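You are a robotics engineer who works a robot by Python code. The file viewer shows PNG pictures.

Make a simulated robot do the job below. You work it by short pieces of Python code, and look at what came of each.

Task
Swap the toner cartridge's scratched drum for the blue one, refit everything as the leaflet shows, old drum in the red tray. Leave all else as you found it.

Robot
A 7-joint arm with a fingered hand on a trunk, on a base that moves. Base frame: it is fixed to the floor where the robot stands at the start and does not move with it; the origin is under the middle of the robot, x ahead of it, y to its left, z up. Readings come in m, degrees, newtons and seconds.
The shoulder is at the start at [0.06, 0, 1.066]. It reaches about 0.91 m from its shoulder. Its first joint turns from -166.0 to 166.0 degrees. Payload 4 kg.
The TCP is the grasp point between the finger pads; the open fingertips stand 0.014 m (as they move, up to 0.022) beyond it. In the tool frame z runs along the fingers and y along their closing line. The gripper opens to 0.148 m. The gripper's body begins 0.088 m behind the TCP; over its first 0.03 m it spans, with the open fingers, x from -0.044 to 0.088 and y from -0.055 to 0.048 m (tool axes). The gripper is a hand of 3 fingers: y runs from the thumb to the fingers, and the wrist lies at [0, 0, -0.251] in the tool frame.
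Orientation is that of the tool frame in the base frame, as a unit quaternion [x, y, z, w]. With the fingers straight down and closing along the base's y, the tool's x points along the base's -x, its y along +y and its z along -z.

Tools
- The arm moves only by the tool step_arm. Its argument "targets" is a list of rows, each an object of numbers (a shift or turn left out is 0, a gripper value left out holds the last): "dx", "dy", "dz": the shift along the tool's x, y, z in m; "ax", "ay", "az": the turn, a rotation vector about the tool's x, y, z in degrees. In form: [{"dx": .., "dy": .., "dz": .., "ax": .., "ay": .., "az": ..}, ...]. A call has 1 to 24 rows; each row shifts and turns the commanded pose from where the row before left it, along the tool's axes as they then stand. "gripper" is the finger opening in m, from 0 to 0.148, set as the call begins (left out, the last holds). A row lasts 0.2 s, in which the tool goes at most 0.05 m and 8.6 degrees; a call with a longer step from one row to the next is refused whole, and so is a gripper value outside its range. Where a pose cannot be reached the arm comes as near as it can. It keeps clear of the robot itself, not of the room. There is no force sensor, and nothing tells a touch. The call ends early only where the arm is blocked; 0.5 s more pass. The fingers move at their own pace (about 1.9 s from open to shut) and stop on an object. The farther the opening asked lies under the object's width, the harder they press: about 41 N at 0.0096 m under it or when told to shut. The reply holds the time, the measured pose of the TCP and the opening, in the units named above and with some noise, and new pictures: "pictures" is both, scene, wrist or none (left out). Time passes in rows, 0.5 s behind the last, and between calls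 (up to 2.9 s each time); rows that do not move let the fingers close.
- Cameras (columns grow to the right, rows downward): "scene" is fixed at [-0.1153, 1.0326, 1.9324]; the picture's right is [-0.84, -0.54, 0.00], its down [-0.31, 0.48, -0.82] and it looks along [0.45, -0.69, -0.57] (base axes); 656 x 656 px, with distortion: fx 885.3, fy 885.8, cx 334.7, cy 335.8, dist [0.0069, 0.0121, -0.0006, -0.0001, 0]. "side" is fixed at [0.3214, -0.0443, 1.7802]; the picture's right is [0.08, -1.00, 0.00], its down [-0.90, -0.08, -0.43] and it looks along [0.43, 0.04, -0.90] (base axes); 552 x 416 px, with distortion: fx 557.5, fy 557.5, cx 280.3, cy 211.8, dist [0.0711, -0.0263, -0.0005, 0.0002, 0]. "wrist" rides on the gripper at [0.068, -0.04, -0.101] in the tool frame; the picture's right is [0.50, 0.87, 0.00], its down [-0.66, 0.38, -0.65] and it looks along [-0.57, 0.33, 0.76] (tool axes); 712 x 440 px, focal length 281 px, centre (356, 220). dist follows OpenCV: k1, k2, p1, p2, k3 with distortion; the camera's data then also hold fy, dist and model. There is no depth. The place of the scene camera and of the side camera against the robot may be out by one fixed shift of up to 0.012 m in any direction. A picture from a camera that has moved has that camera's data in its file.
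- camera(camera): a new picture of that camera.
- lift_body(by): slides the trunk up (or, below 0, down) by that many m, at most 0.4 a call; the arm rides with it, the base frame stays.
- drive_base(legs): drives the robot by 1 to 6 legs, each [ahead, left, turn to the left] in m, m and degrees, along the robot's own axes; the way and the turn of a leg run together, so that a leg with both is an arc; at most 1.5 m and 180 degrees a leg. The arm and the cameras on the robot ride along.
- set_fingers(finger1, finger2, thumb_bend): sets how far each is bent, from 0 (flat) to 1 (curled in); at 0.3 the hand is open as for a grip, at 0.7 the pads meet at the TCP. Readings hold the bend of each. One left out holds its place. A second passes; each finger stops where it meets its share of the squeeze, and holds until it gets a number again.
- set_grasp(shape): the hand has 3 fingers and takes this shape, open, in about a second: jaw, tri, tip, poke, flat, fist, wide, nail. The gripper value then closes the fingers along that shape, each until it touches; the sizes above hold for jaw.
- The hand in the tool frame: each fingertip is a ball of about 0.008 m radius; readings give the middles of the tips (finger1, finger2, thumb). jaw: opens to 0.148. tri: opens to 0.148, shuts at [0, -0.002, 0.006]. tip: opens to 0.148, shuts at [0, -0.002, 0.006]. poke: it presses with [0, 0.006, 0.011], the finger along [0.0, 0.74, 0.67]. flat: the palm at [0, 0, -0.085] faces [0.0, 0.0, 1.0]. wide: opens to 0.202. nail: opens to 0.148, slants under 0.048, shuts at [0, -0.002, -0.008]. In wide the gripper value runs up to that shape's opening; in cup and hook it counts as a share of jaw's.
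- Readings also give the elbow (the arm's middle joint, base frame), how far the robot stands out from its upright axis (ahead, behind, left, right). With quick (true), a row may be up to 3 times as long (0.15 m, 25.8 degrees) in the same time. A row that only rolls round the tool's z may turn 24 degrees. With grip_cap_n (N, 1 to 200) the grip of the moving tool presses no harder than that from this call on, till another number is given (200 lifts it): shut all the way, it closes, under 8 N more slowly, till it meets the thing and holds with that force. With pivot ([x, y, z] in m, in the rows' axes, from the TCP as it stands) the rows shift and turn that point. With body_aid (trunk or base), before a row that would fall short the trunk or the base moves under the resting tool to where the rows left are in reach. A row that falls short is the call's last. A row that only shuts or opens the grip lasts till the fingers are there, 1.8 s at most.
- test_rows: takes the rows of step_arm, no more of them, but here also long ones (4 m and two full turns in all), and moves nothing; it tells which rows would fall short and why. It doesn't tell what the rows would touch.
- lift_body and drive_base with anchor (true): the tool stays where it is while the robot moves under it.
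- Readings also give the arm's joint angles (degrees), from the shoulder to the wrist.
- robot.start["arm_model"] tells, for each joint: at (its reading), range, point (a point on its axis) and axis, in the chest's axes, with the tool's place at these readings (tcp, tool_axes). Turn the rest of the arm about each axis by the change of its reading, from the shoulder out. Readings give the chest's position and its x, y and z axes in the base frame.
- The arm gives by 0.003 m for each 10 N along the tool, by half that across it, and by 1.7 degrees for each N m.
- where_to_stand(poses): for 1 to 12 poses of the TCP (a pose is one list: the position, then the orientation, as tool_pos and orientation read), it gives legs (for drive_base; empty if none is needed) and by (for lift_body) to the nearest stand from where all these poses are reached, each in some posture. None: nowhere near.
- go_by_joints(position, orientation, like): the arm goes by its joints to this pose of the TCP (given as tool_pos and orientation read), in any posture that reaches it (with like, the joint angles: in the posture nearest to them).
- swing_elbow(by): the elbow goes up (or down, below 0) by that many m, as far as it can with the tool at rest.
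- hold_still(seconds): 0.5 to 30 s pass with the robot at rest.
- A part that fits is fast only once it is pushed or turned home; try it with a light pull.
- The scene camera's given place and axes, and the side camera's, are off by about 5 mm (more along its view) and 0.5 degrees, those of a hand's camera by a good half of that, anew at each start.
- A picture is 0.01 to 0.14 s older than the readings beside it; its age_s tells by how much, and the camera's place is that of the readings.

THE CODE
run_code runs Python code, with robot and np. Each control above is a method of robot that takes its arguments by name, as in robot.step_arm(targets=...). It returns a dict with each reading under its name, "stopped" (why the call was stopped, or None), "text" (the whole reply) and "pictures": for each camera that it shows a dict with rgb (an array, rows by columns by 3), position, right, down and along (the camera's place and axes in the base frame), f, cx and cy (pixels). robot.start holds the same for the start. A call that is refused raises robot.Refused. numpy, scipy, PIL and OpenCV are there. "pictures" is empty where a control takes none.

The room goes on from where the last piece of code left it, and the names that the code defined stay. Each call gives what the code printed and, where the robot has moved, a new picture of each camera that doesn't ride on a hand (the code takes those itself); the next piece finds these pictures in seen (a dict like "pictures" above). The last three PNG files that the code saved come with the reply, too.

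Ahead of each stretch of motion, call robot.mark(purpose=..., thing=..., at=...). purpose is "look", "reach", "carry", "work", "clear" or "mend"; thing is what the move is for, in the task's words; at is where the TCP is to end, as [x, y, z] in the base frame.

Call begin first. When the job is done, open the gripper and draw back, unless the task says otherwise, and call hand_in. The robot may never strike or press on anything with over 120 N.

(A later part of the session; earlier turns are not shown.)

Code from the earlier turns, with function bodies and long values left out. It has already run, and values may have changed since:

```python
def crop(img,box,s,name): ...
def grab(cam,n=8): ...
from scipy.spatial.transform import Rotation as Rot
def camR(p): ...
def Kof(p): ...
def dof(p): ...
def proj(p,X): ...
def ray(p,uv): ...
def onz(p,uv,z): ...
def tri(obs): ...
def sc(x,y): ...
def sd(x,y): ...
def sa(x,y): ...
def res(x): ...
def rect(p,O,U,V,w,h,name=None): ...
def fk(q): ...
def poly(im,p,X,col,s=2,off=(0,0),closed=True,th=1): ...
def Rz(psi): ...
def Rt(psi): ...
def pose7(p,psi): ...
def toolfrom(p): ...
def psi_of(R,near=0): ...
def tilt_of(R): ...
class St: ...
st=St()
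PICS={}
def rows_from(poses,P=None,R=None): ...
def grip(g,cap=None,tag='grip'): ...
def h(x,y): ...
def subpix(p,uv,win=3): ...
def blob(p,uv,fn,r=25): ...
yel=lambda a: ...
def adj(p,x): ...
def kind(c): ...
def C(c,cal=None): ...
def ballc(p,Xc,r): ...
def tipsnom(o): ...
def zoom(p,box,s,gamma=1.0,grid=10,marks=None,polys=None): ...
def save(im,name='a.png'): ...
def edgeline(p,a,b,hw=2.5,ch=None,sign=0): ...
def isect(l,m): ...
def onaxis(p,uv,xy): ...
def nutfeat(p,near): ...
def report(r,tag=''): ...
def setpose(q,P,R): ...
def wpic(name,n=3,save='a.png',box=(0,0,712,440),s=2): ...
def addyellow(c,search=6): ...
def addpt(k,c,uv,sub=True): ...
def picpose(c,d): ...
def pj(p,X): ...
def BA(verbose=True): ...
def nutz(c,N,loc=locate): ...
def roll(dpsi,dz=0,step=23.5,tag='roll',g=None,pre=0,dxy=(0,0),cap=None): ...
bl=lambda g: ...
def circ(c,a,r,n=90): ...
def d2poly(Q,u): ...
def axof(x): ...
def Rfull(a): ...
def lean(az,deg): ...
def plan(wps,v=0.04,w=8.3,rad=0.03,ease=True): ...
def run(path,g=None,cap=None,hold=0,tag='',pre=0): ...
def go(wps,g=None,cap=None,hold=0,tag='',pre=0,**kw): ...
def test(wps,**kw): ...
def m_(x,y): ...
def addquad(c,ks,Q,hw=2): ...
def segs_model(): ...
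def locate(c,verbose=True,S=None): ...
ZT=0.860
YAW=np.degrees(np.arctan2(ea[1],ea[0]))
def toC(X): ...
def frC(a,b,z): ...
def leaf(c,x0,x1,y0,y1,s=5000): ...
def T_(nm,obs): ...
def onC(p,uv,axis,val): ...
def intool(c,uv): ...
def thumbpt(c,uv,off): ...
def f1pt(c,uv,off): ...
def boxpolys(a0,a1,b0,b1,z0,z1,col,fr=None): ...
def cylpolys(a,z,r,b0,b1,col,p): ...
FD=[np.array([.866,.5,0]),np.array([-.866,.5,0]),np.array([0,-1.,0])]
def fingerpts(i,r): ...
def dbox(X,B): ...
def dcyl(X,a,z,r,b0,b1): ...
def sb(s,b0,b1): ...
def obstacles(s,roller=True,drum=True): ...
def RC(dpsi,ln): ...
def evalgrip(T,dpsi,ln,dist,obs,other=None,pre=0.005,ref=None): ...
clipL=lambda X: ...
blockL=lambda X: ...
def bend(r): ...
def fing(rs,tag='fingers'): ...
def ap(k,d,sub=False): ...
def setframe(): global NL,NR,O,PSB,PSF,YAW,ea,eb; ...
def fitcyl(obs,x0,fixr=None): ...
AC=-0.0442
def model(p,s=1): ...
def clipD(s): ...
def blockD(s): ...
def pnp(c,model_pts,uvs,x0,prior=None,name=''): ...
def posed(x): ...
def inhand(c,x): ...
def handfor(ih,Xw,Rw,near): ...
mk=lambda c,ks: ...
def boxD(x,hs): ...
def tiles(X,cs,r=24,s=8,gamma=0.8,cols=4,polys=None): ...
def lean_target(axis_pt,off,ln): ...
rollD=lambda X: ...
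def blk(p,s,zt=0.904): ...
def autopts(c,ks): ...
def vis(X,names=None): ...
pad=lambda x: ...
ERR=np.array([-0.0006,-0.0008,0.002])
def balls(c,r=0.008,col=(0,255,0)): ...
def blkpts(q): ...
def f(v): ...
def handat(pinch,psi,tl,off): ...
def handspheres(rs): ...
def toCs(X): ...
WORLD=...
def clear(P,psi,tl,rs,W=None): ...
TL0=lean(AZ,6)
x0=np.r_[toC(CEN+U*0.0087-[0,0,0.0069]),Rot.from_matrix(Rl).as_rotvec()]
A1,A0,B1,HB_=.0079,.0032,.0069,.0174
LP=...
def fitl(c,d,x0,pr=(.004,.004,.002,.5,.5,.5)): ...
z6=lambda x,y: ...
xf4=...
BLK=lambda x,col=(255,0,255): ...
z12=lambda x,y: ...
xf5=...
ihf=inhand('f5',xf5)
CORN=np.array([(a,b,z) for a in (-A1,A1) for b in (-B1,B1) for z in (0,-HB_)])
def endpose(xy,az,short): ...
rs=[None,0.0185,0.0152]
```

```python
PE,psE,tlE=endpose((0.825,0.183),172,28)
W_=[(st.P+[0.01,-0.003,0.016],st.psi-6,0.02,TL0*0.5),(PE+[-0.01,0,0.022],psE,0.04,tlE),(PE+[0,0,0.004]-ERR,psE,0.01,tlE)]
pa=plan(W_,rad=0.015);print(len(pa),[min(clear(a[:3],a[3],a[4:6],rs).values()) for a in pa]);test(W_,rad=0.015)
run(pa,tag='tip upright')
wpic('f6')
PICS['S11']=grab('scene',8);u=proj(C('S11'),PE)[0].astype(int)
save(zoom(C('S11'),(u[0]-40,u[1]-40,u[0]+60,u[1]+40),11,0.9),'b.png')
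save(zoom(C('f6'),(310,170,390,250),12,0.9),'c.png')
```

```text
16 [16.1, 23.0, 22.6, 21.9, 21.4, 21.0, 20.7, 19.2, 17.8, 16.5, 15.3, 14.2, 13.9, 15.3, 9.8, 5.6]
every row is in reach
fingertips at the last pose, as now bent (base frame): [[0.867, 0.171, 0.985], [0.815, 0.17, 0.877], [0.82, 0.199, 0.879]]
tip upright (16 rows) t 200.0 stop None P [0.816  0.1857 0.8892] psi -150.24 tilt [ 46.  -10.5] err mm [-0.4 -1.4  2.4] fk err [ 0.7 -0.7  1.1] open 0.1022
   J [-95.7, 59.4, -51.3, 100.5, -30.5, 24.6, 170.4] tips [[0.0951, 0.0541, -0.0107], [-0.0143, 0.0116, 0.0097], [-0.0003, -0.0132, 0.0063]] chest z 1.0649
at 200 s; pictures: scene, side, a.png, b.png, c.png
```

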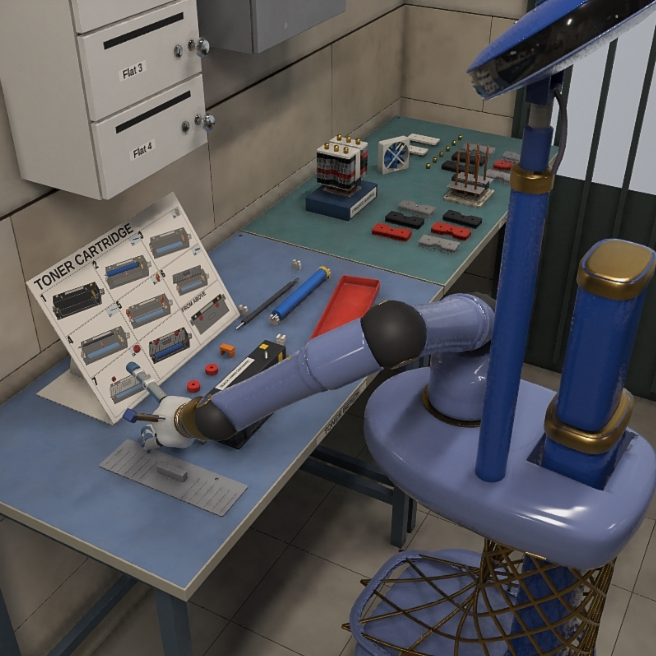

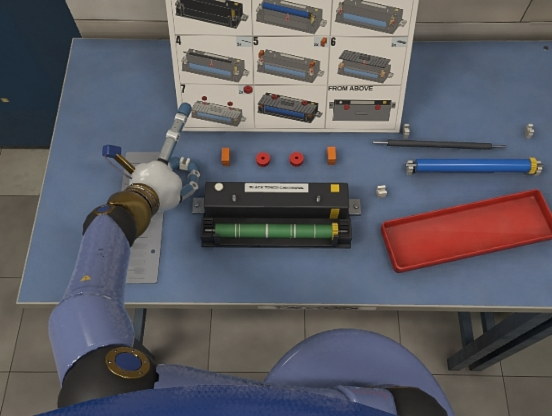

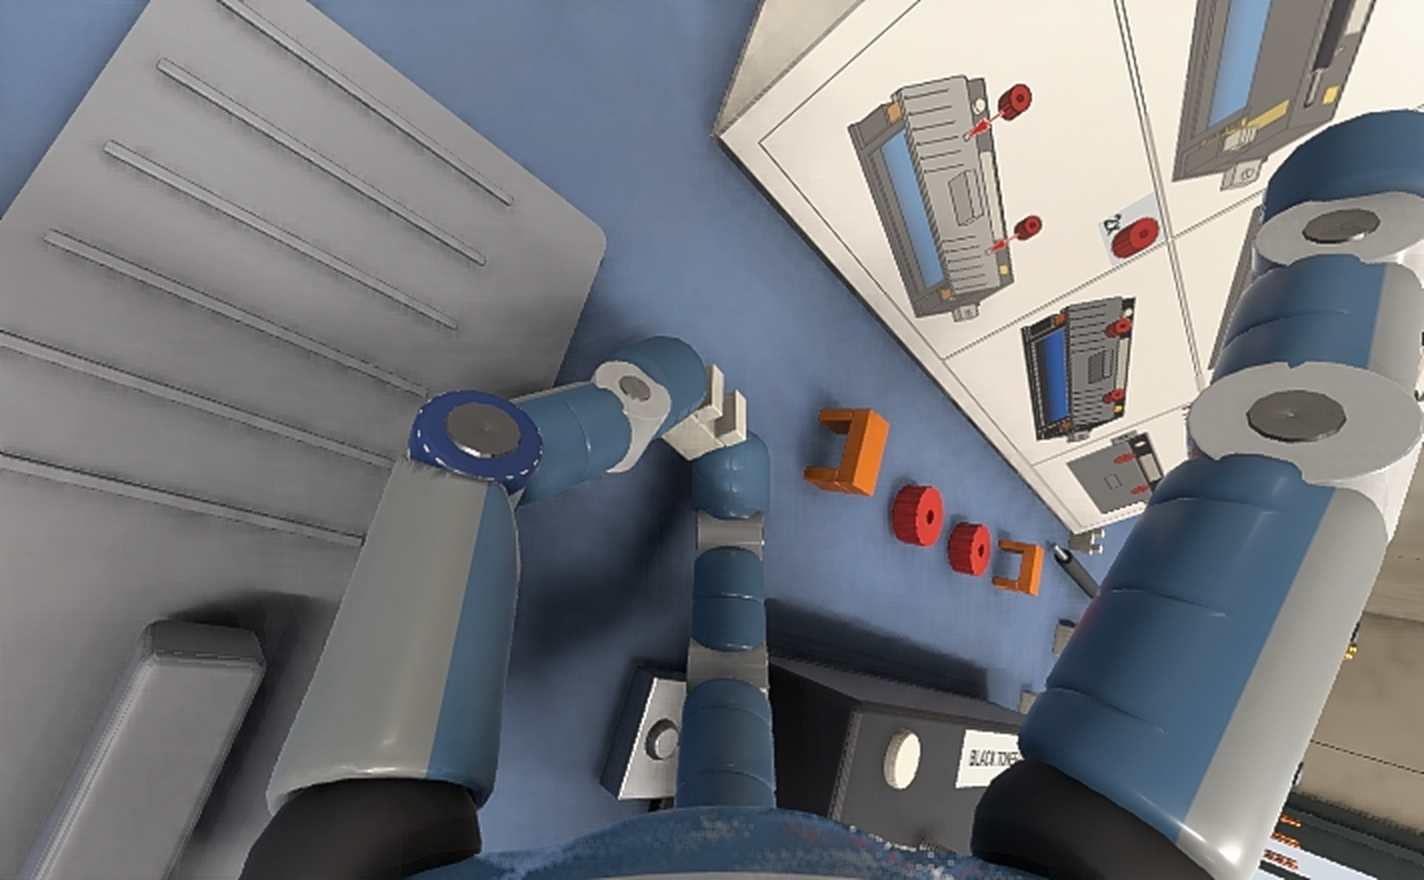

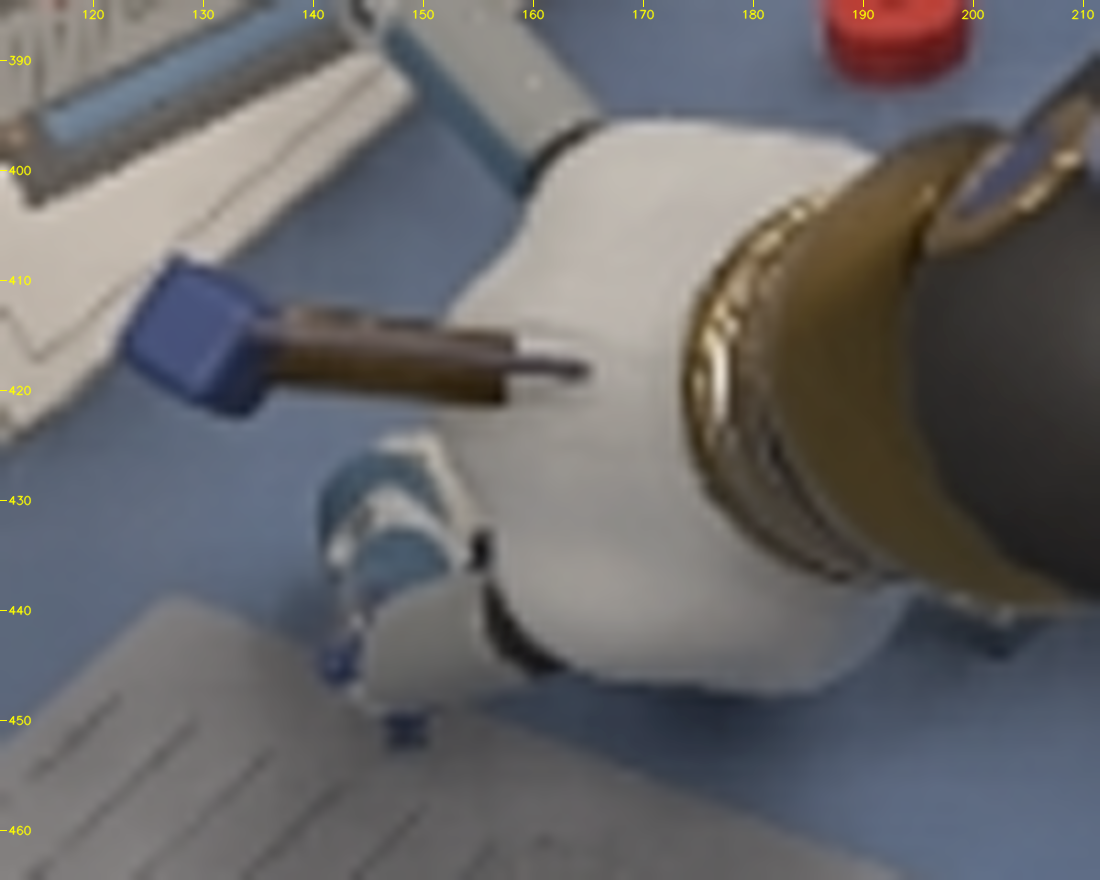

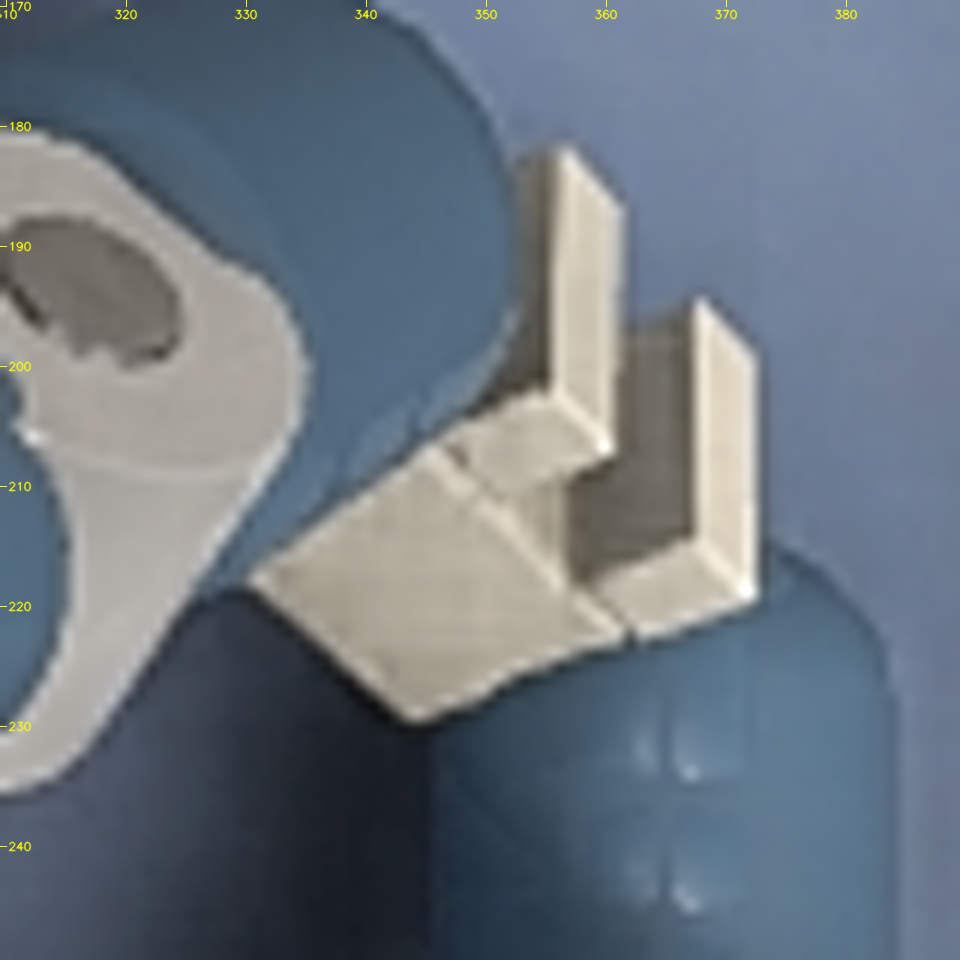

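```python
q=PICS['f6'];Rw=q['R']@ihf[1];Xw=q['P']+q['R']@ihf[0]
x0=np.r_[toC(Xw),Rot.from_matrix(Rz(-YAW)@Rw).as_rotvec()]
xf6=fitl('f6',dict(bb=z12(414,727),pfo=z12(550,388),pfi=z12(615,452),pbi=z12(695,540),pbo=z12(758,600),lfo=z12(565,143),lfi=z12(626,208),lbi=z12(699,296),lbo=z12(758,360)),x0,pr=(.003,.003,.003,.3,.3,.3))
low=(Rot.from_rotvec(xf6[3:]).apply(CORN)+xf6[:3])[:,2];print(np.sort(low))
dz=low.min()-ZT
go([(st.P-[0,0,dz+0.0002],st.psi,0.003,st.tl)],tag='touch down')
r=robot.set_fingers(finger2=bend(0.0235),thumb_bend=bend(0.021));report(r,'let go')
wpic('f7')
save(zoom(C('f7'),(300,160,400,260),9,0.9),'c.png')
```

```text
lying f6 pos [ 95.6 167.8 883.1] rot [25.  15.2 79. ] +- [0.4 0.8 0.9] [0.8 0.7 0.7] res 0.4
  axes a [0.18 0.98 0.07] b [-0.88  0.13  0.45] z [ 0.43 -0.14  0.89] rel [-55.7 -71.3 -39.8]
  tips in block frame [[-12.9, 5.4, -7.8], [15.8, 4.6, -6.6]]
[0.864  0.8651 0.8701 0.8713 0.8795 0.8806 0.8856 0.8868]
touch down (2 rows) t 200.7 stop None P [0.8166 0.186  0.8854] psi -150.24 tilt [ 45.99 -10.65] err mm [ 0.2 -1.   2.8] fk err [ 0.8 -0.5  2.1] open 0.1022
   J [-96.4, 61.2, -52.5, 100.3, -27.2, 23.7, 168.5] tips [[0.0951, 0.0541, -0.0107], [-0.0143, 0.0116, 0.0097], [-0.0003, -0.0132, 0.0063]] chest z 1.0679
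let go t 202.0 stop None P [0.8163 0.1863 0.8859] psi -150.30 tilt [ 46.02 -10.61] err mm [-0.1 -0.7  3.3] fk err [0.1 0.2 2.1] open 0.1072
   J [-96.5, 61.2, -52.5, 100.3, -27.2, 23.7, 168.5] tips [[0.0951, 0.0541, -0.0107], [-0.0224, 0.0139, 0.0091], [0.0001, -0.0212, 0.0063]] chest z 1.0679
at 202 s; pictures: scene, side, a.png, c.png
```

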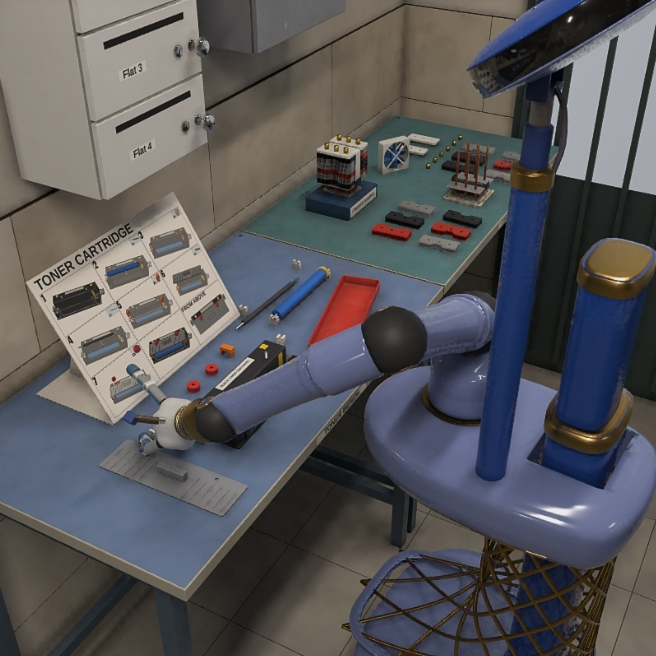

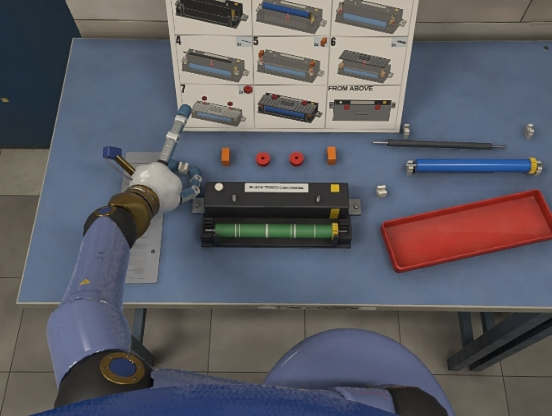

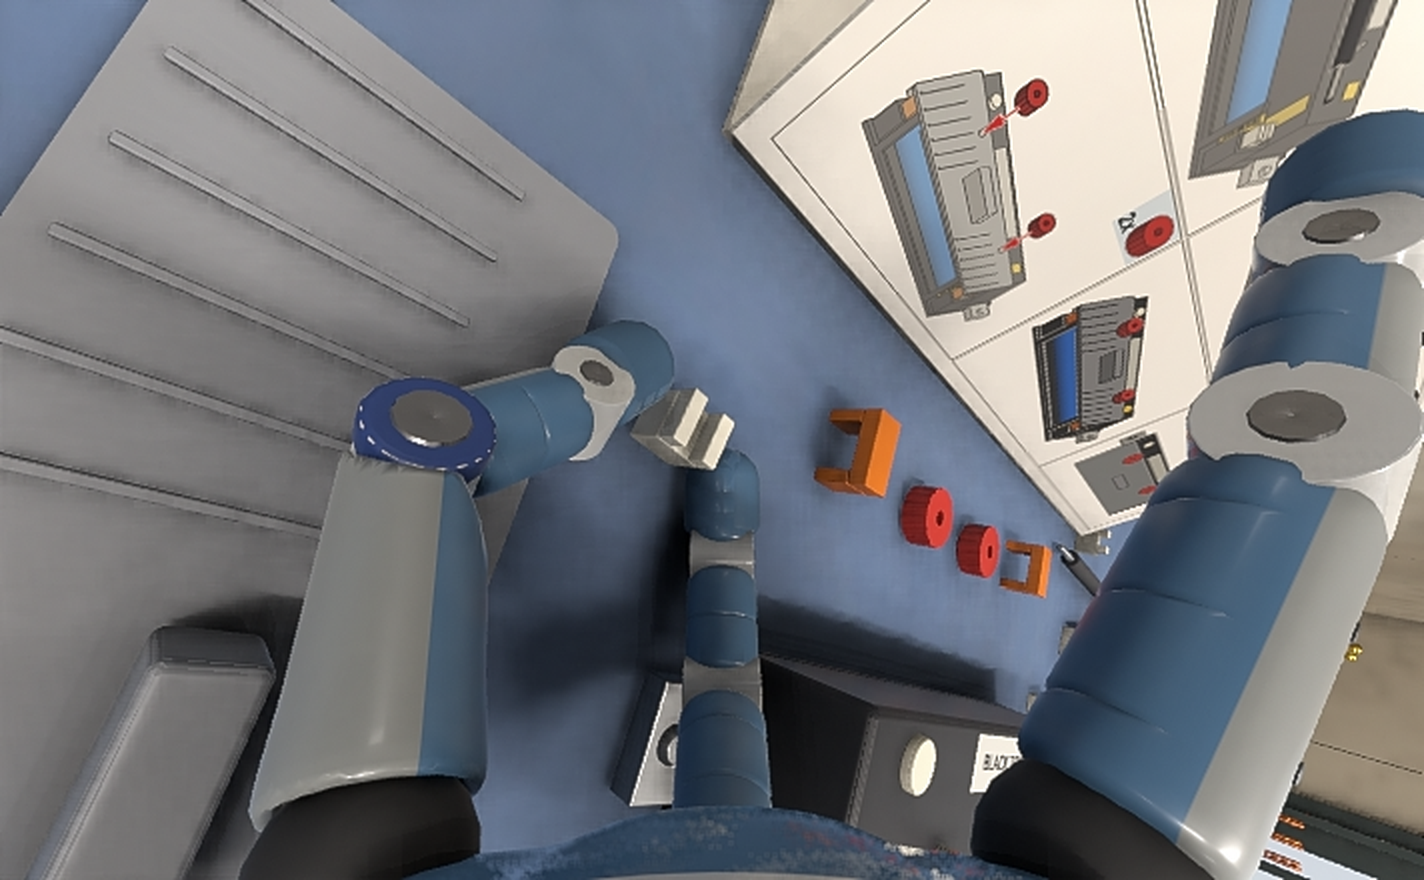

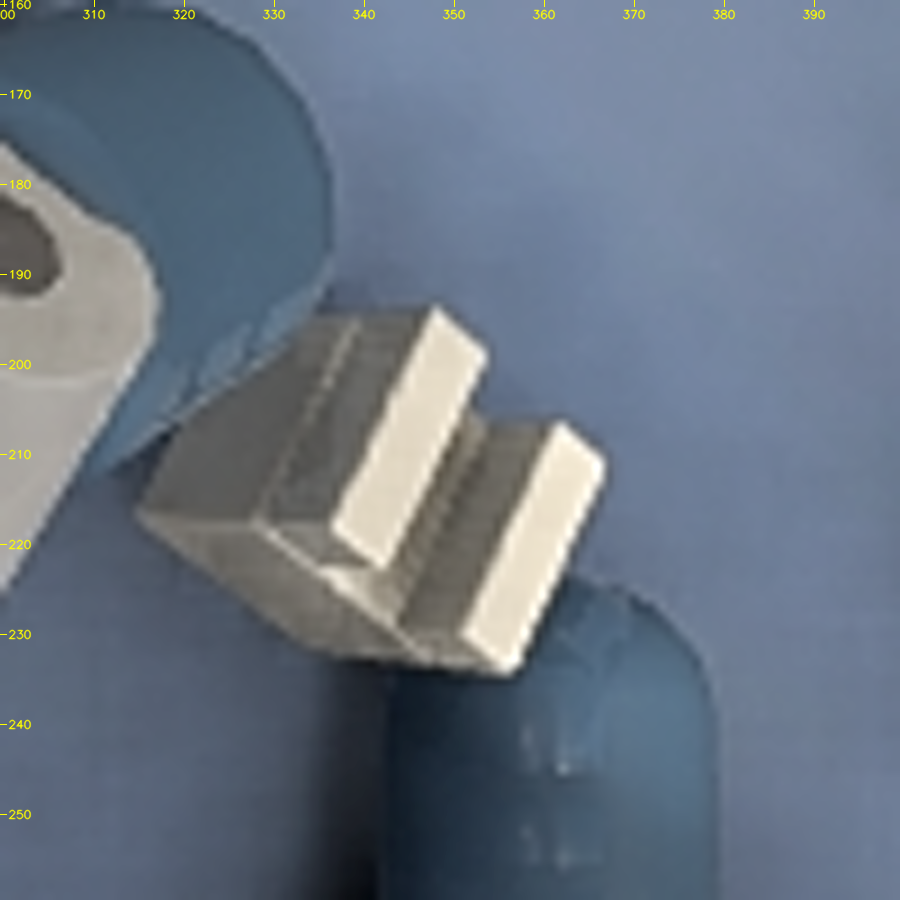

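```python
z9=lambda x,y:(300+x/9-.5,160+y/9-.5)
q=PICS['f7']
xf7=pnp('f7',[LP[k] for k in ('pfo','pfi','pbi','pbo','lfo','lfi','lbi','lbo','bf')],[z9(331,526),z9(383,570),z9(461,635),z9(512,677),z9(436,305),z9(490,354),z9(561,420),z9(609,463),z9(135,513)],np.r_[xf6[:2],0.8774,0,0,np.radians(78)],prior=np.array([.02,.02,.0007,.03,.03,.5]),name='left blk upright')
XBL=frC(*xf7[:3]);YBL=np.degrees(xf7[5])+YAW;print(XBL,YBL)
for c in ('b1','b2','b3','b8','b9','k3','r2','o2'):
    q=PICS[c];t=q['tips'];rs_=[t[i]@FD[i] for i in range(3)];S,rad=handspheres(rs_);X=toCs(q['P']+S@q['R'].T)
    print(c,{k:round(float((WORLD[k](X)-rad).min()*1000),1) for k in ('hop','wallL','wallR')},((q['P']-q['cmd'][:3])*1000).round(1))
dr=lambda p,z=0.8805:cylpolys(AC,z,0.012,-0.097,0.107,(255,0,0),p)+cylpolys(AC,z,0.0145,-0.107,-0.097,(255,0,255),p)[:2]+boxpolys(-0.068,-0.0134,-0.13,0.13,0.86,0.865,(0,255,255))
save(zoom(C('b0'),(280,0,480,180),6,0.6,polys=dr(C('b0'))),'a.png')
save(zoom(C('b7'),(215,120,415,380),4,0.6,polys=dr(C('b7'))),'b.png')
save(zoom(C('S11'),(205,345,325,455),9,0.6,polys=None),'c.png')
save(zoom(C('S9'),(205,345,325,455),9,0.6,polys=dr(C('S9'))),'c.png')
```

```text
left blk upright f7 pos [ 87.1 171.4 877.7] rot [-0.6 -0.3 80.9] +- [0.2 0.5 0.6] [0.9 0.9 0.7] res 0.4
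[0.8167 0.1829 0.8777] 85.44365969154833
b1 {'hop': -1.2, 'wallL': 176.3, 'wallR': 1.4} [-0.7 -0.4  5.2]
b2 {'hop': 1.8, 'wallL': 176.5, 'wallR': 2.5} [-2.6  0.3  6.4]
b3 {'hop': 2.3, 'wallL': 177.6, 'wallR': 3.4} [-2.3 -0.   4.8]
b8 {'hop': -1.1, 'wallL': 3.5, 'wallR': 185.1} [-1.  -1.5  3.6]
b9 {'hop': -0.2, 'wallL': 3.3, 'wallR': 187.0} [ 0.5 -1.8  2.1]
k3 {'hop': 2.7, 'wallL': 6.5, 'wallR': 184.9} [-0.6 -1.6  1.9]
r2 {'hop': 1.5, 'wallL': 181.7, 'wallR': 5.6} [-0.1 -0.4  1.4]
o2 {'hop': 3.5, 'wallL': 74.3, 'wallR': 72.5} [ 0.6 -1.   2.5]
at 202 s; pictures: a.png, b.png, c.png
```

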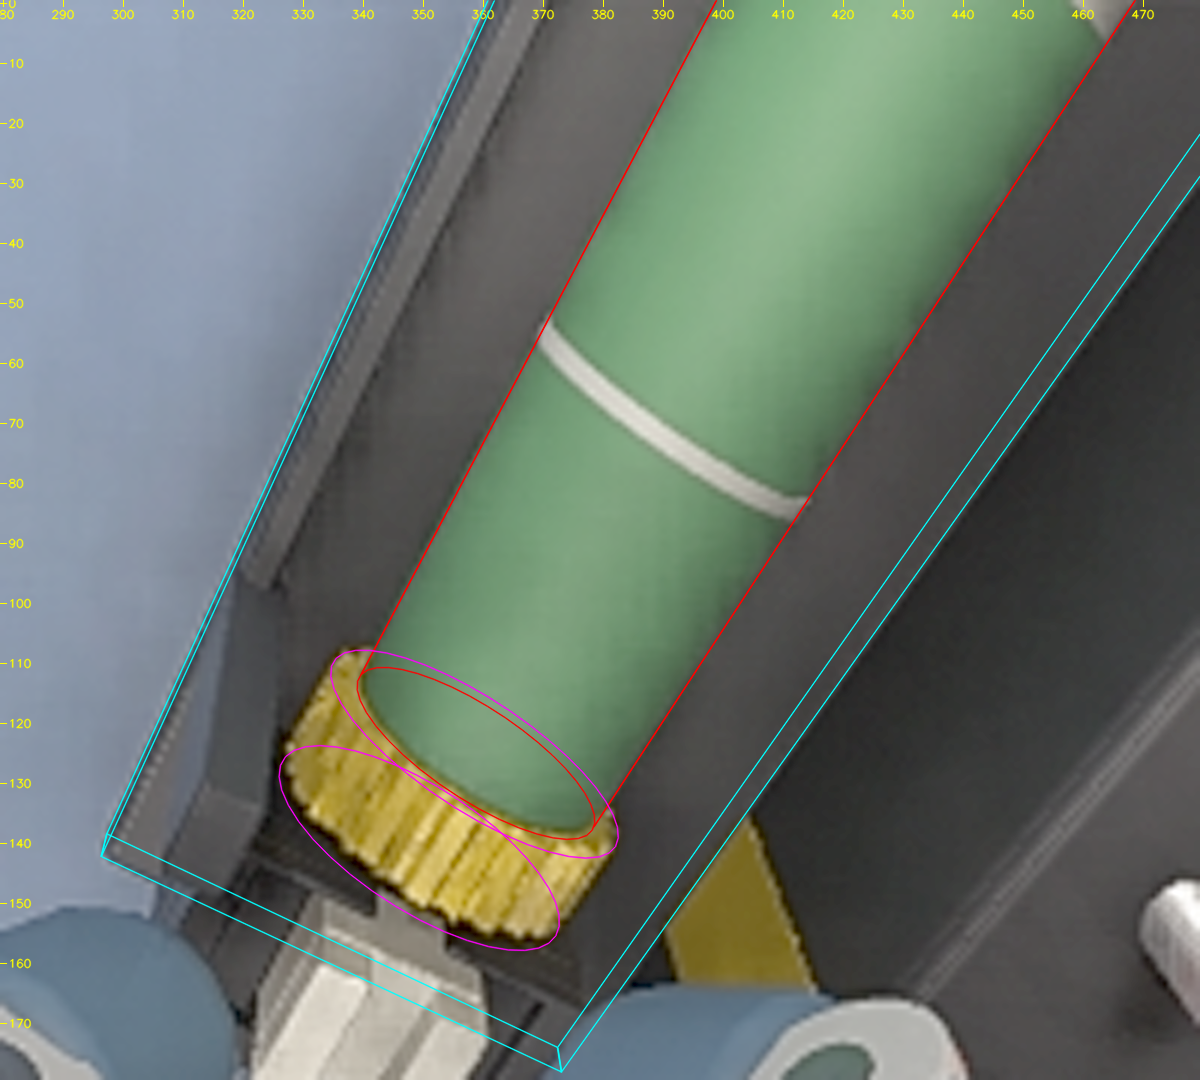

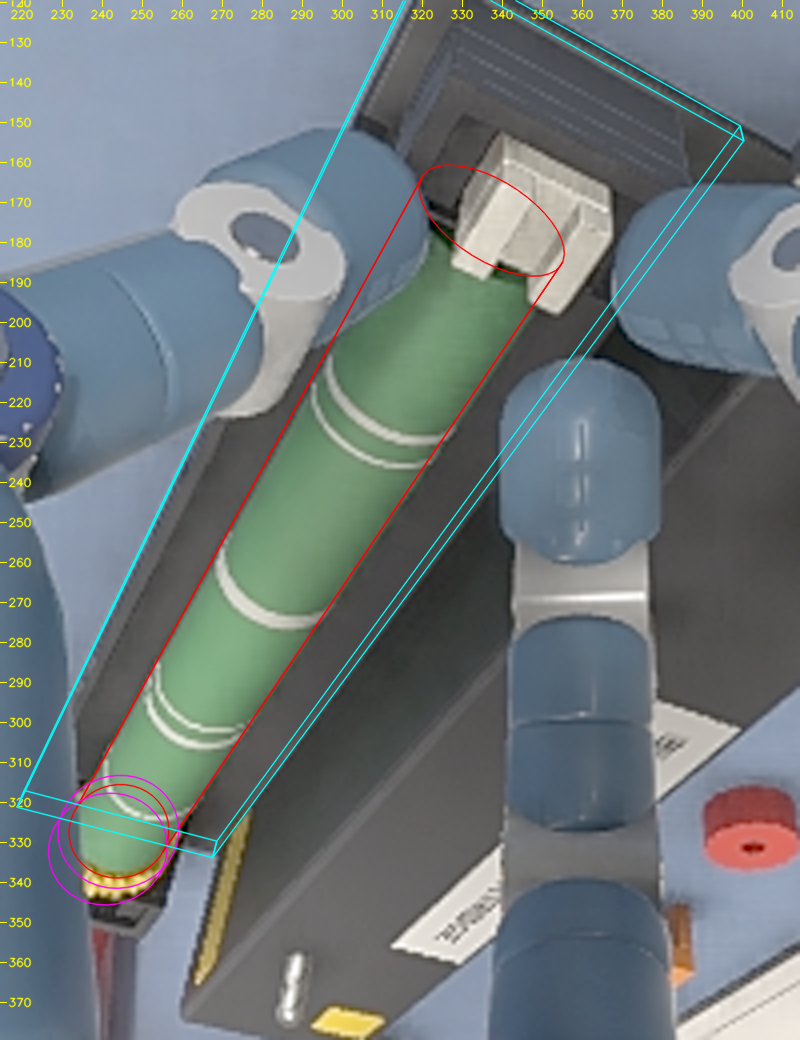

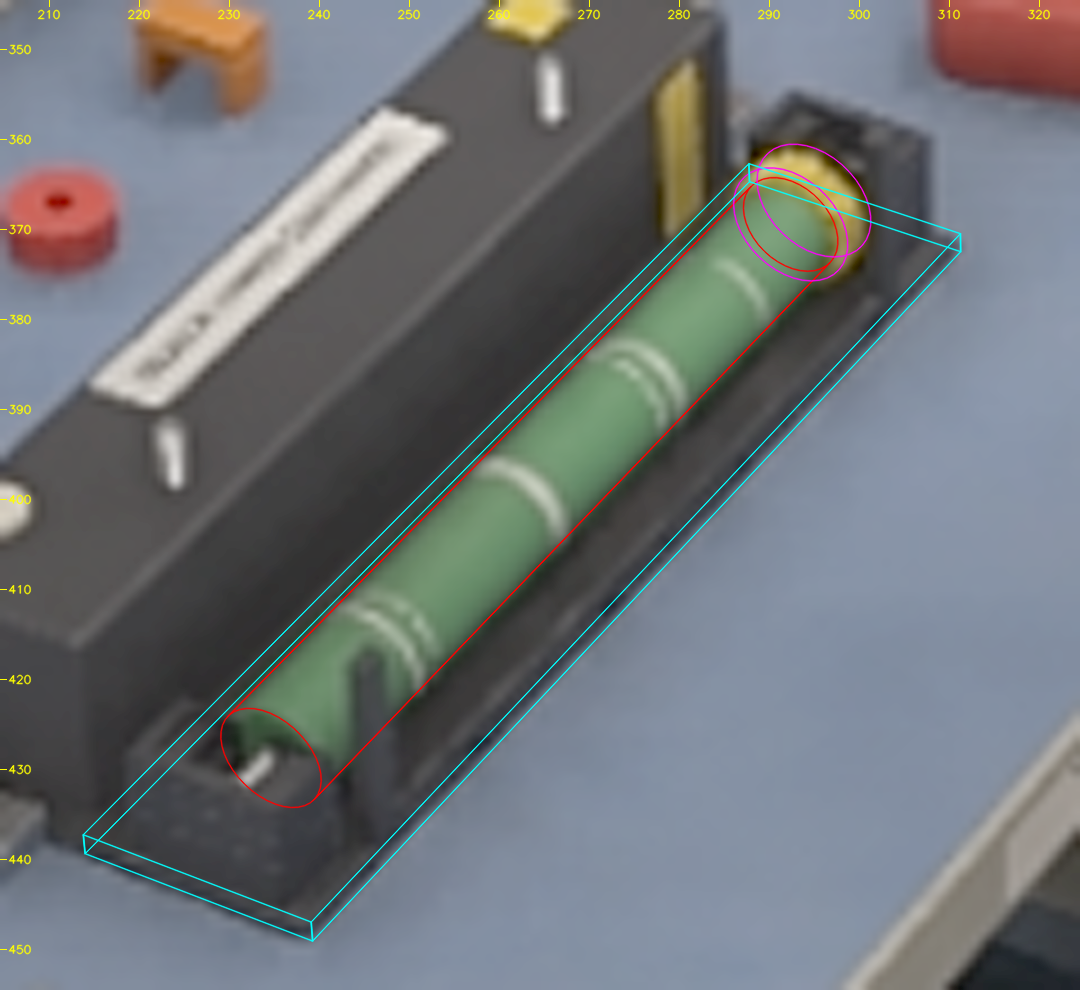

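```python
def rail(z): return boxpolys(-0.0675,-0.0640,-0.098,0.098,0.865,z,(255,0,255))
a=zoom(C('b0'),(305,40,365,120),10,0.5);b=zoom(C('S9'),(235,415,275,450),20,0.5);c=zoom(C('D7'),(300,225,350,252),14,0.5)
H=max(a.shape[0],b.shape[0]);pad=lambda x:np.pad(x,((0,H-x.shape[0]),(0,0),(0,0)))
save(np.hstack([pad(a),pad(b)]),'a.png');save(c,'b.png')
print(vis(frC(-0.066,0.06,0.87)))
u=pj(C('o0'),frC(-0.066,-0.03,0.87))[0].astype(int);print(u)
save(tiles(frC(-0.066,-0.085,0.87),['o0','o1','o3','w4','w5','n0','l0','b1'],r=30,s=6,gamma=0.5),'c.png')
```

```text
[('w1', 0.616), ('w0', 0.66), ('w4', 0.288), ('S', 1.641), ('D', 0.973), ('w5', 0.27), ('n0', 0.271), ('n2', 0.283), ('n3', 0.276), ('n4', 0.273), ('n5', 0.272), ('n6', 0.275), ('S1', 1.641), ('m1', 0.31), ('m2', 0.297), ('m3', 0.312), ('S2', 1.641), ('D2', 0.973), ('l0', 0.233), ('l1', 0.218), ('l2', 0.226), ('l3', 0.222), ('l4', 0.218), ('l5', 0.221), ('l6', 0.219), ('l7', 0.223), ('l8', 0.238), ('l9', 0.261), ('c0', 0.222), ('c1', 0.222), ('c2', 0.24), ('S3', 1.641), ('D3', 0.973), ('k0', 0.194), ('D4', 0.973), ('S4', 1.641), ('k1', 0.212), ('k2', 0.194), ('k3', 0.195), ('k4', 0.201), ('k4b', 0.201), ('k5', 0.225), ('o0', 0.161), ('o1', 0.138), ('o2', 0.137), ('o3', 0.167), ('S6', 1.641), ('D6', 0.973), ('S7', 1.641), ('D7', 0.973), ('S8', 1.641), ('b7', 0.201), ('b8', 0.19), ('b9', 0.189), ('b10', 0.198), ('b11', 0.248), ('S9', 1.641), ('D9', 0.973), ('f0', 0.257), ('S10', 1.641), ('D10', 0.973), ('f1', 0.263), ('f2', 0.25), ('f3', 0.238), ('f4', 0.239), ('f5', 0.244), ('S11', 1.641)]
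[298 168]
at 202 s; pictures: a.png, b.png, c.png
```

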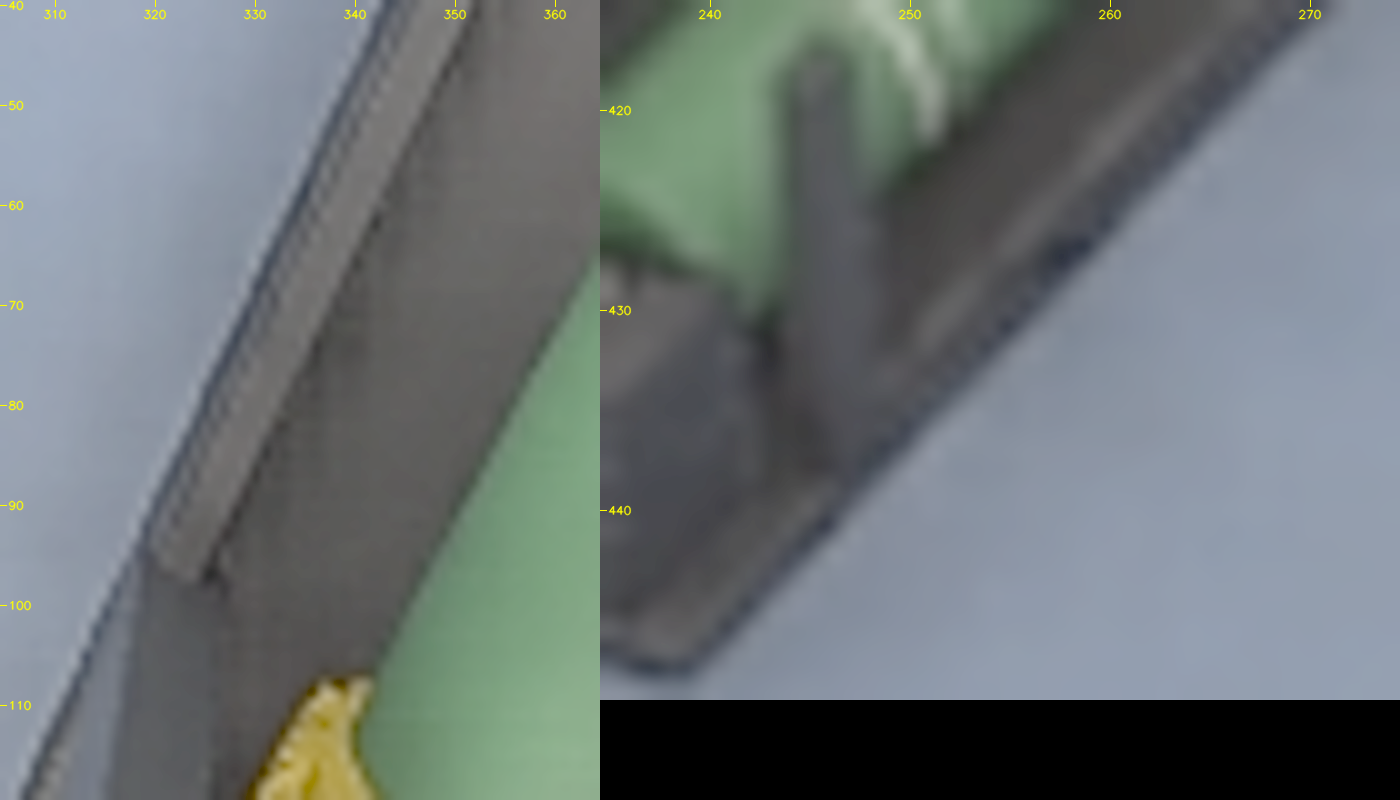

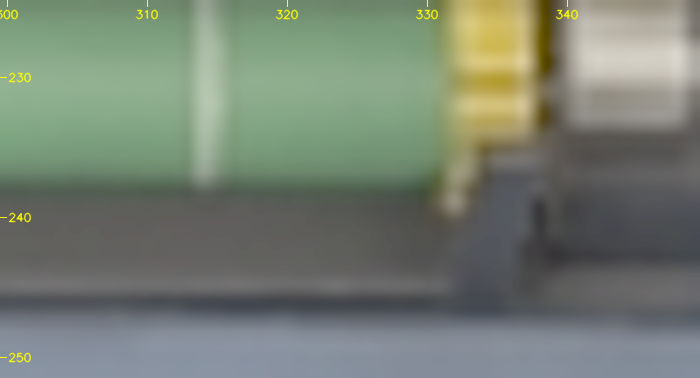

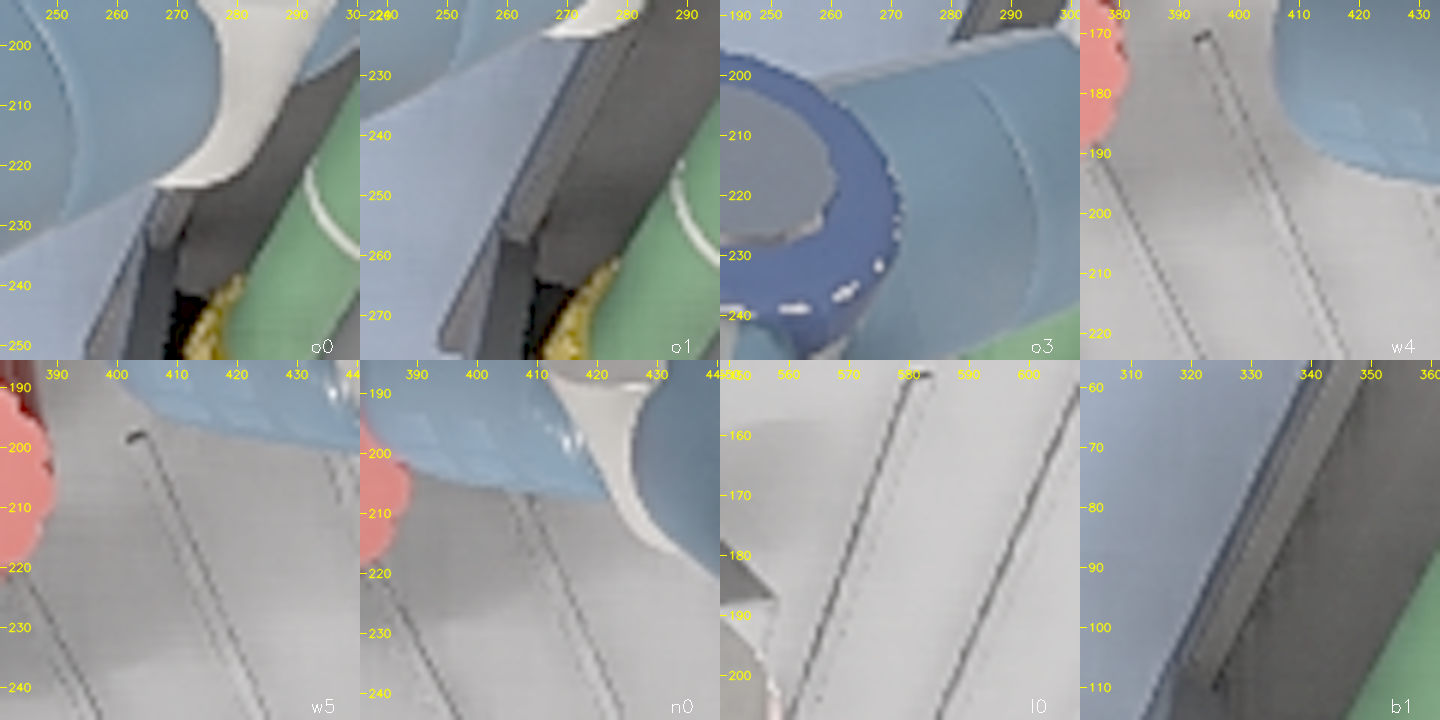

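```python
T_('rail end',[('b0',(322.3,96.5)),('b1',(322.3,109.3)),('o1',(261.7,256.5)),('o0',(267.8,233.5)),('D7',(331.5,245))])
print(onC(C('b0'),(322.3,96.5),1,-0.098),onC(C('o1'),(261.7,256.5),1,-0.098),onC(C('S9'),(250.5,431.2),0,-0.0655))
W2=dict(hop=WORLD['hop'],rail=lambda X:dbox(X,(-0.0675,-0.0635,-0.1,0.1,0.86,0.869)),plate=lambda X:dbox(X,(-0.068,0.03,-0.13,0.13,0.86,0.865)))
def cylgrip(axis,rad,ln,yoff,depth,pre=0.003,W=W2,eff=0.006):
    # axis lies at tool (0,yoff,0.007-depth); tips 'depth' below it
    R=RC(0,ln);T=axis-R@np.array([0,yoff,0.007-depth]);d=np.sqrt((rad+eff)**2-depth**2);rs=[2*(yoff+d)]*2+[d-yoff]
    out=[]
    for q in (rs,[rs[0]+2*pre]*2+[rs[2]+pre]):
        S,rd=handspheres(q);X=T+S@R.T;out.append({k:round(float((f(X)-rd).min()*1000),1) for k,f in W.items()})
    tz=[(T+R@(FD[i]*rs[i]+[0,0,0.007]))[2] for i in (0,2)]
    print('lean',ln,'yoff',yoff,'depth',depth,'r',np.round(np.array(rs)*1000,1),'tipz',np.round(tz,4),out);return T,rs
AX=np.array([AC,0,0.8805])
for ln in (8,12,16,20):
    for dp in (-0.002,0,0.002): cylgrip(AX,0.012,ln,-0.006,dp)
```

```text
rail end [-0.0656 -0.0972  0.8687] [(0.7, 0.4), (-0.3, -0.0), (0.2, 0.5), (-0.7, -0.7), (0.0, -0.1)]
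[-0.0658 -0.098   0.8661] [-0.0657 -0.098   0.8676] [-0.0655  0.0883  0.8694]
lean 8 yoff -0.006 depth -0.002 r [23.8 23.8 23.9] tipz [0.885 0.88 ] [{'hop': -2.6, 'rail': 3.1, 'plate': 7.0}, {'hop': -5.0, 'rail': 2.6, 'plate': 6.6}]
lean 8 yoff -0.006 depth 0 r [24. 24. 24.] tipz [0.883 0.878] [{'hop': -3.3, 'rail': 1.1, 'plate': 5.0}, {'hop': -5.4, 'rail': 0.6, 'plate': 4.6}]
lean 8 yoff -0.006 depth 0.002 r [23.8 23.8 23.9] tipz [0.881 0.876] [{'hop': -3.7, 'rail': -0.7, 'plate': 3.0}, {'hop': -5.9, 'rail': -1.4, 'plate': 2.6}]
lean 12 yoff -0.006 depth -0.002 r [23.8 23.8 23.9] tipz [0.8862 0.8787] [{'hop': -0.5, 'rail': 1.8, 'plate': 5.7}, {'hop': -2.9, 'rail': 1.1, 'plate': 5.1}]
lean 12 yoff -0.006 depth 0 r [24. 24. 24.] tipz [0.8842 0.8768] [{'hop': -1.0, 'rail': -0.1, 'plate': 3.8}, {'hop': -3.4, 'rail': -0.9, 'plate': 3.1}]
lean 12 yoff -0.006 depth 0.002 r [23.8 23.8 23.9] tipz [0.8823 0.8748] [{'hop': -1.4, 'rail': -1.8, 'plate': 1.8}, {'hop': -3.8, 'rail': -2.8, 'plate': 1.2}]
lean 16 yoff -0.006 depth -0.002 r [23.8 23.8 23.9] tipz [0.8874 0.8775] [{'hop': 1.2, 'rail': 0.6, 'plate': 4.5}, {'hop': -1.3, 'rail': -0.3, 'plate': 3.7}]
lean 16 yoff -0.006 depth 0 r [24. 24. 24.] tipz [0.8855 0.8755] [{'hop': 0.6, 'rail': -1.2, 'plate': 2.5}, {'hop': -1.9, 'rail': -2.3, 'plate': 1.7}]
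lean 16 yoff -0.006 depth 0.002 r [23.8 23.8 23.9] tipz [0.8835 0.8736] [{'hop': 0.1, 'rail': -2.6, 'plate': 0.6}, {'hop': -2.4, 'rail': -4.2, 'plate': -0.2}]
lean 20 yoff -0.006 depth -0.002 r [23.8 23.8 23.9] tipz [0.8885 0.8763] [{'hop': 2.9, 'rail': -0.5, 'plate': 3.3}, {'hop': 0.5, 'rail': -1.8, 'plate': 2.2}]
lean 20 yoff -0.006 depth 0 r [24. 24. 24.] tipz [0.8867 0.8743] [{'hop': 2.1, 'rail': -2.1, 'plate': 1.3}, {'hop': -0.3, 'rail': -3.7, 'plate': 0.3}]
lean 20 yoff -0.006 depth 0.002 r [23.8 23.8 23.9] tipz [0.8847 0.8725] [{'hop': 1.5, 'rail': -3.3, 'plate': -0.5}, {'hop': -0.9, 'rail': -5.5, 'plate': -1.5}]
at 202 s; pictures: none, as the robot has not moved
```

```python
def joint(c,uv,i=0,hw=0.0085):
    p=C(c);q=PICS[c];o=q['R'].T@(p['position']-q['P']);d=q['R'].T@ray(p,uv);n=np.cross(FD[i],[0,0,1.]);n*=np.sign(n@o)
    X=o+d*(hw-n@o)/(n@d);return np.array([X@FD[i],X[2]])*1000
for c,dip,pip in (('b0',h(836,356),h(960,430)),('b4',h(817,371),h(939,440)),('f0',h(954,307),h(1067,410)),('f1',h(1150,251),h(1196,407)),('f2',h(1341,226),h(1295,415))):
    t=PICS[c]['tips'][0];print(c,'tip',np.round([t@FD[0]*1000,t[2]*1000],1),'dip',joint(c,dip).round(1),'pip',joint(c,pip,hw=0.01).round(1))
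for c,dip,pip in (('b0',h(556,356),h(382,410)),('f0',h(586,368),h(421,415)),('f4',h(631,387),h(479,428))):
    t=PICS[c]['tips'][2];print(c,'thumb',np.round([t@FD[2]*1000,t[2]*1000],1),'dip',joint(c,dip,2).round(1),'pip',joint(c,pip,2,hw=0.01).round(1))
for r in (0.013,0.03,0.045):
    p,_=fingerpts(0,r);print(r,[(round(p[k]@FD[0]*1000,1),round(p[k][2]*1000,1)) for k in (0,7,14)])
for c in PICS:
    if 'tips' in PICS[c]:
        t=PICS[c]['tips'];
        if max(t[i]@FD[i] for i in range(2))>0.024: print(c,np.array([t[i]@FD[i]*1000 for i in range(3)]).round(1),(t[:,2]*1000).round(1))
```

```text
b0 tip [13.6  5.6] dip [31.1 -6.8] pip [ 44.8 -39.4]
b4 tip [9.9 5.3] dip [26.7 -8.8] pip [ 41.7 -39.7]
f0 tip [43.9 10.2] dip [53.5 -8.3] pip [ 57.4 -42.9]
f1 tip [85.2  4.2] dip [ 80.7 -16.6] pip [ 68.3 -49.5]
f2 tip [109.4 -10.7] dip [ 96.5 -28.1] pip [ 74.3 -54.8]
b0 thumb [30.2  5.6] dip [ 39.6 -13.3] pip [ 57.4 -42.6]
f0 thumb [23.1  6.6] dip [ 33.9 -12.9] pip [ 53.1 -40.9]
f4 thumb [12.2  6.4] dip [ 24.7 -12.6] pip [ 45.7 -39.3]
0.013 [(np.float64(13.0), np.float64(7.0)), (np.float64(29.5), np.float64(-6.5)), (np.float64(46.3), np.float64(-40.1))]
0.03 [(np.float64(30.0), np.float64(7.0)), (np.float64(45.5), np.float64(-8.3)), (np.float64(57.0), np.float64(-42.5))]
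0.045 [(np.float64(45.0), np.float64(7.0)), (np.float64(58.0), np.float64(-10.3)), (np.float64(64.0), np.float64(-46.0))]
w1 [82.1 81.8 81.7] [5.9 5.5 6. ]
w0 [82.1 81.8 81.7] [5.9 5.5 6. ]
w2 [44.6 44.5 45.3] [6.2 5.8 6.2]
w3 [32.3 31.8 33.2] [5.9 6.2 5.9]
w4 [32.3 31.8 33.2] [5.9 6.2 5.9]
w5 [28.6 25.6 28.8] [5.7 4.6 6.1]
m1 [26.5 26.4 26.7] [5.6 5.6 5.8]
m5 [27.6 27.7 28.2] [5.4 5.4 6.1]
m6 [27.6 27.7 28.2] [5.4 5.4 6.1]
m7 [27.6 27.7 28.2] [5.4 5.4 6.1]
l0 [27.6 27.7 28.2] [5.4 5.4 6.1]
l4 [26.1 25.7 26.1] [5.9 4.8 5.8]
l6 [26.9 25.6 25.6] [5.7 6.  6.8]
c0 [32.5 34.1 32.8] [6.4 6.3 5.8]
k0 [29.8 30.2 30.7] [5.7 6.  6.1]
o0 [29.9 29.2 30.2] [5.3 5.8 5.8]
o1 [29.9 29.2 30.2] [5.3 5.8 5.8]
f0 [43.9 23.7 23.1] [10.2  6.   6.6]
f1 [85.2 23.7 23.1] [4.2 6.  6.6]
f2 [109.4  23.7  23.1] [-10.7   6.    6.6]
f3 [109.4  23.7  23.1] [-10.7   6.    6.6]
f4 [109.4  19.6  12.2] [-10.7   8.8   6.4]
f5 [109.4  18.5  15.2] [-10.7   9.3   5.9]
f6 [109.4  18.2  13.2] [-10.7   9.7   6.3]
f7 [109.4  26.3  21.2] [-10.7   9.1   6.3]
at 202 s; pictures: none, as the robot has not moved
```

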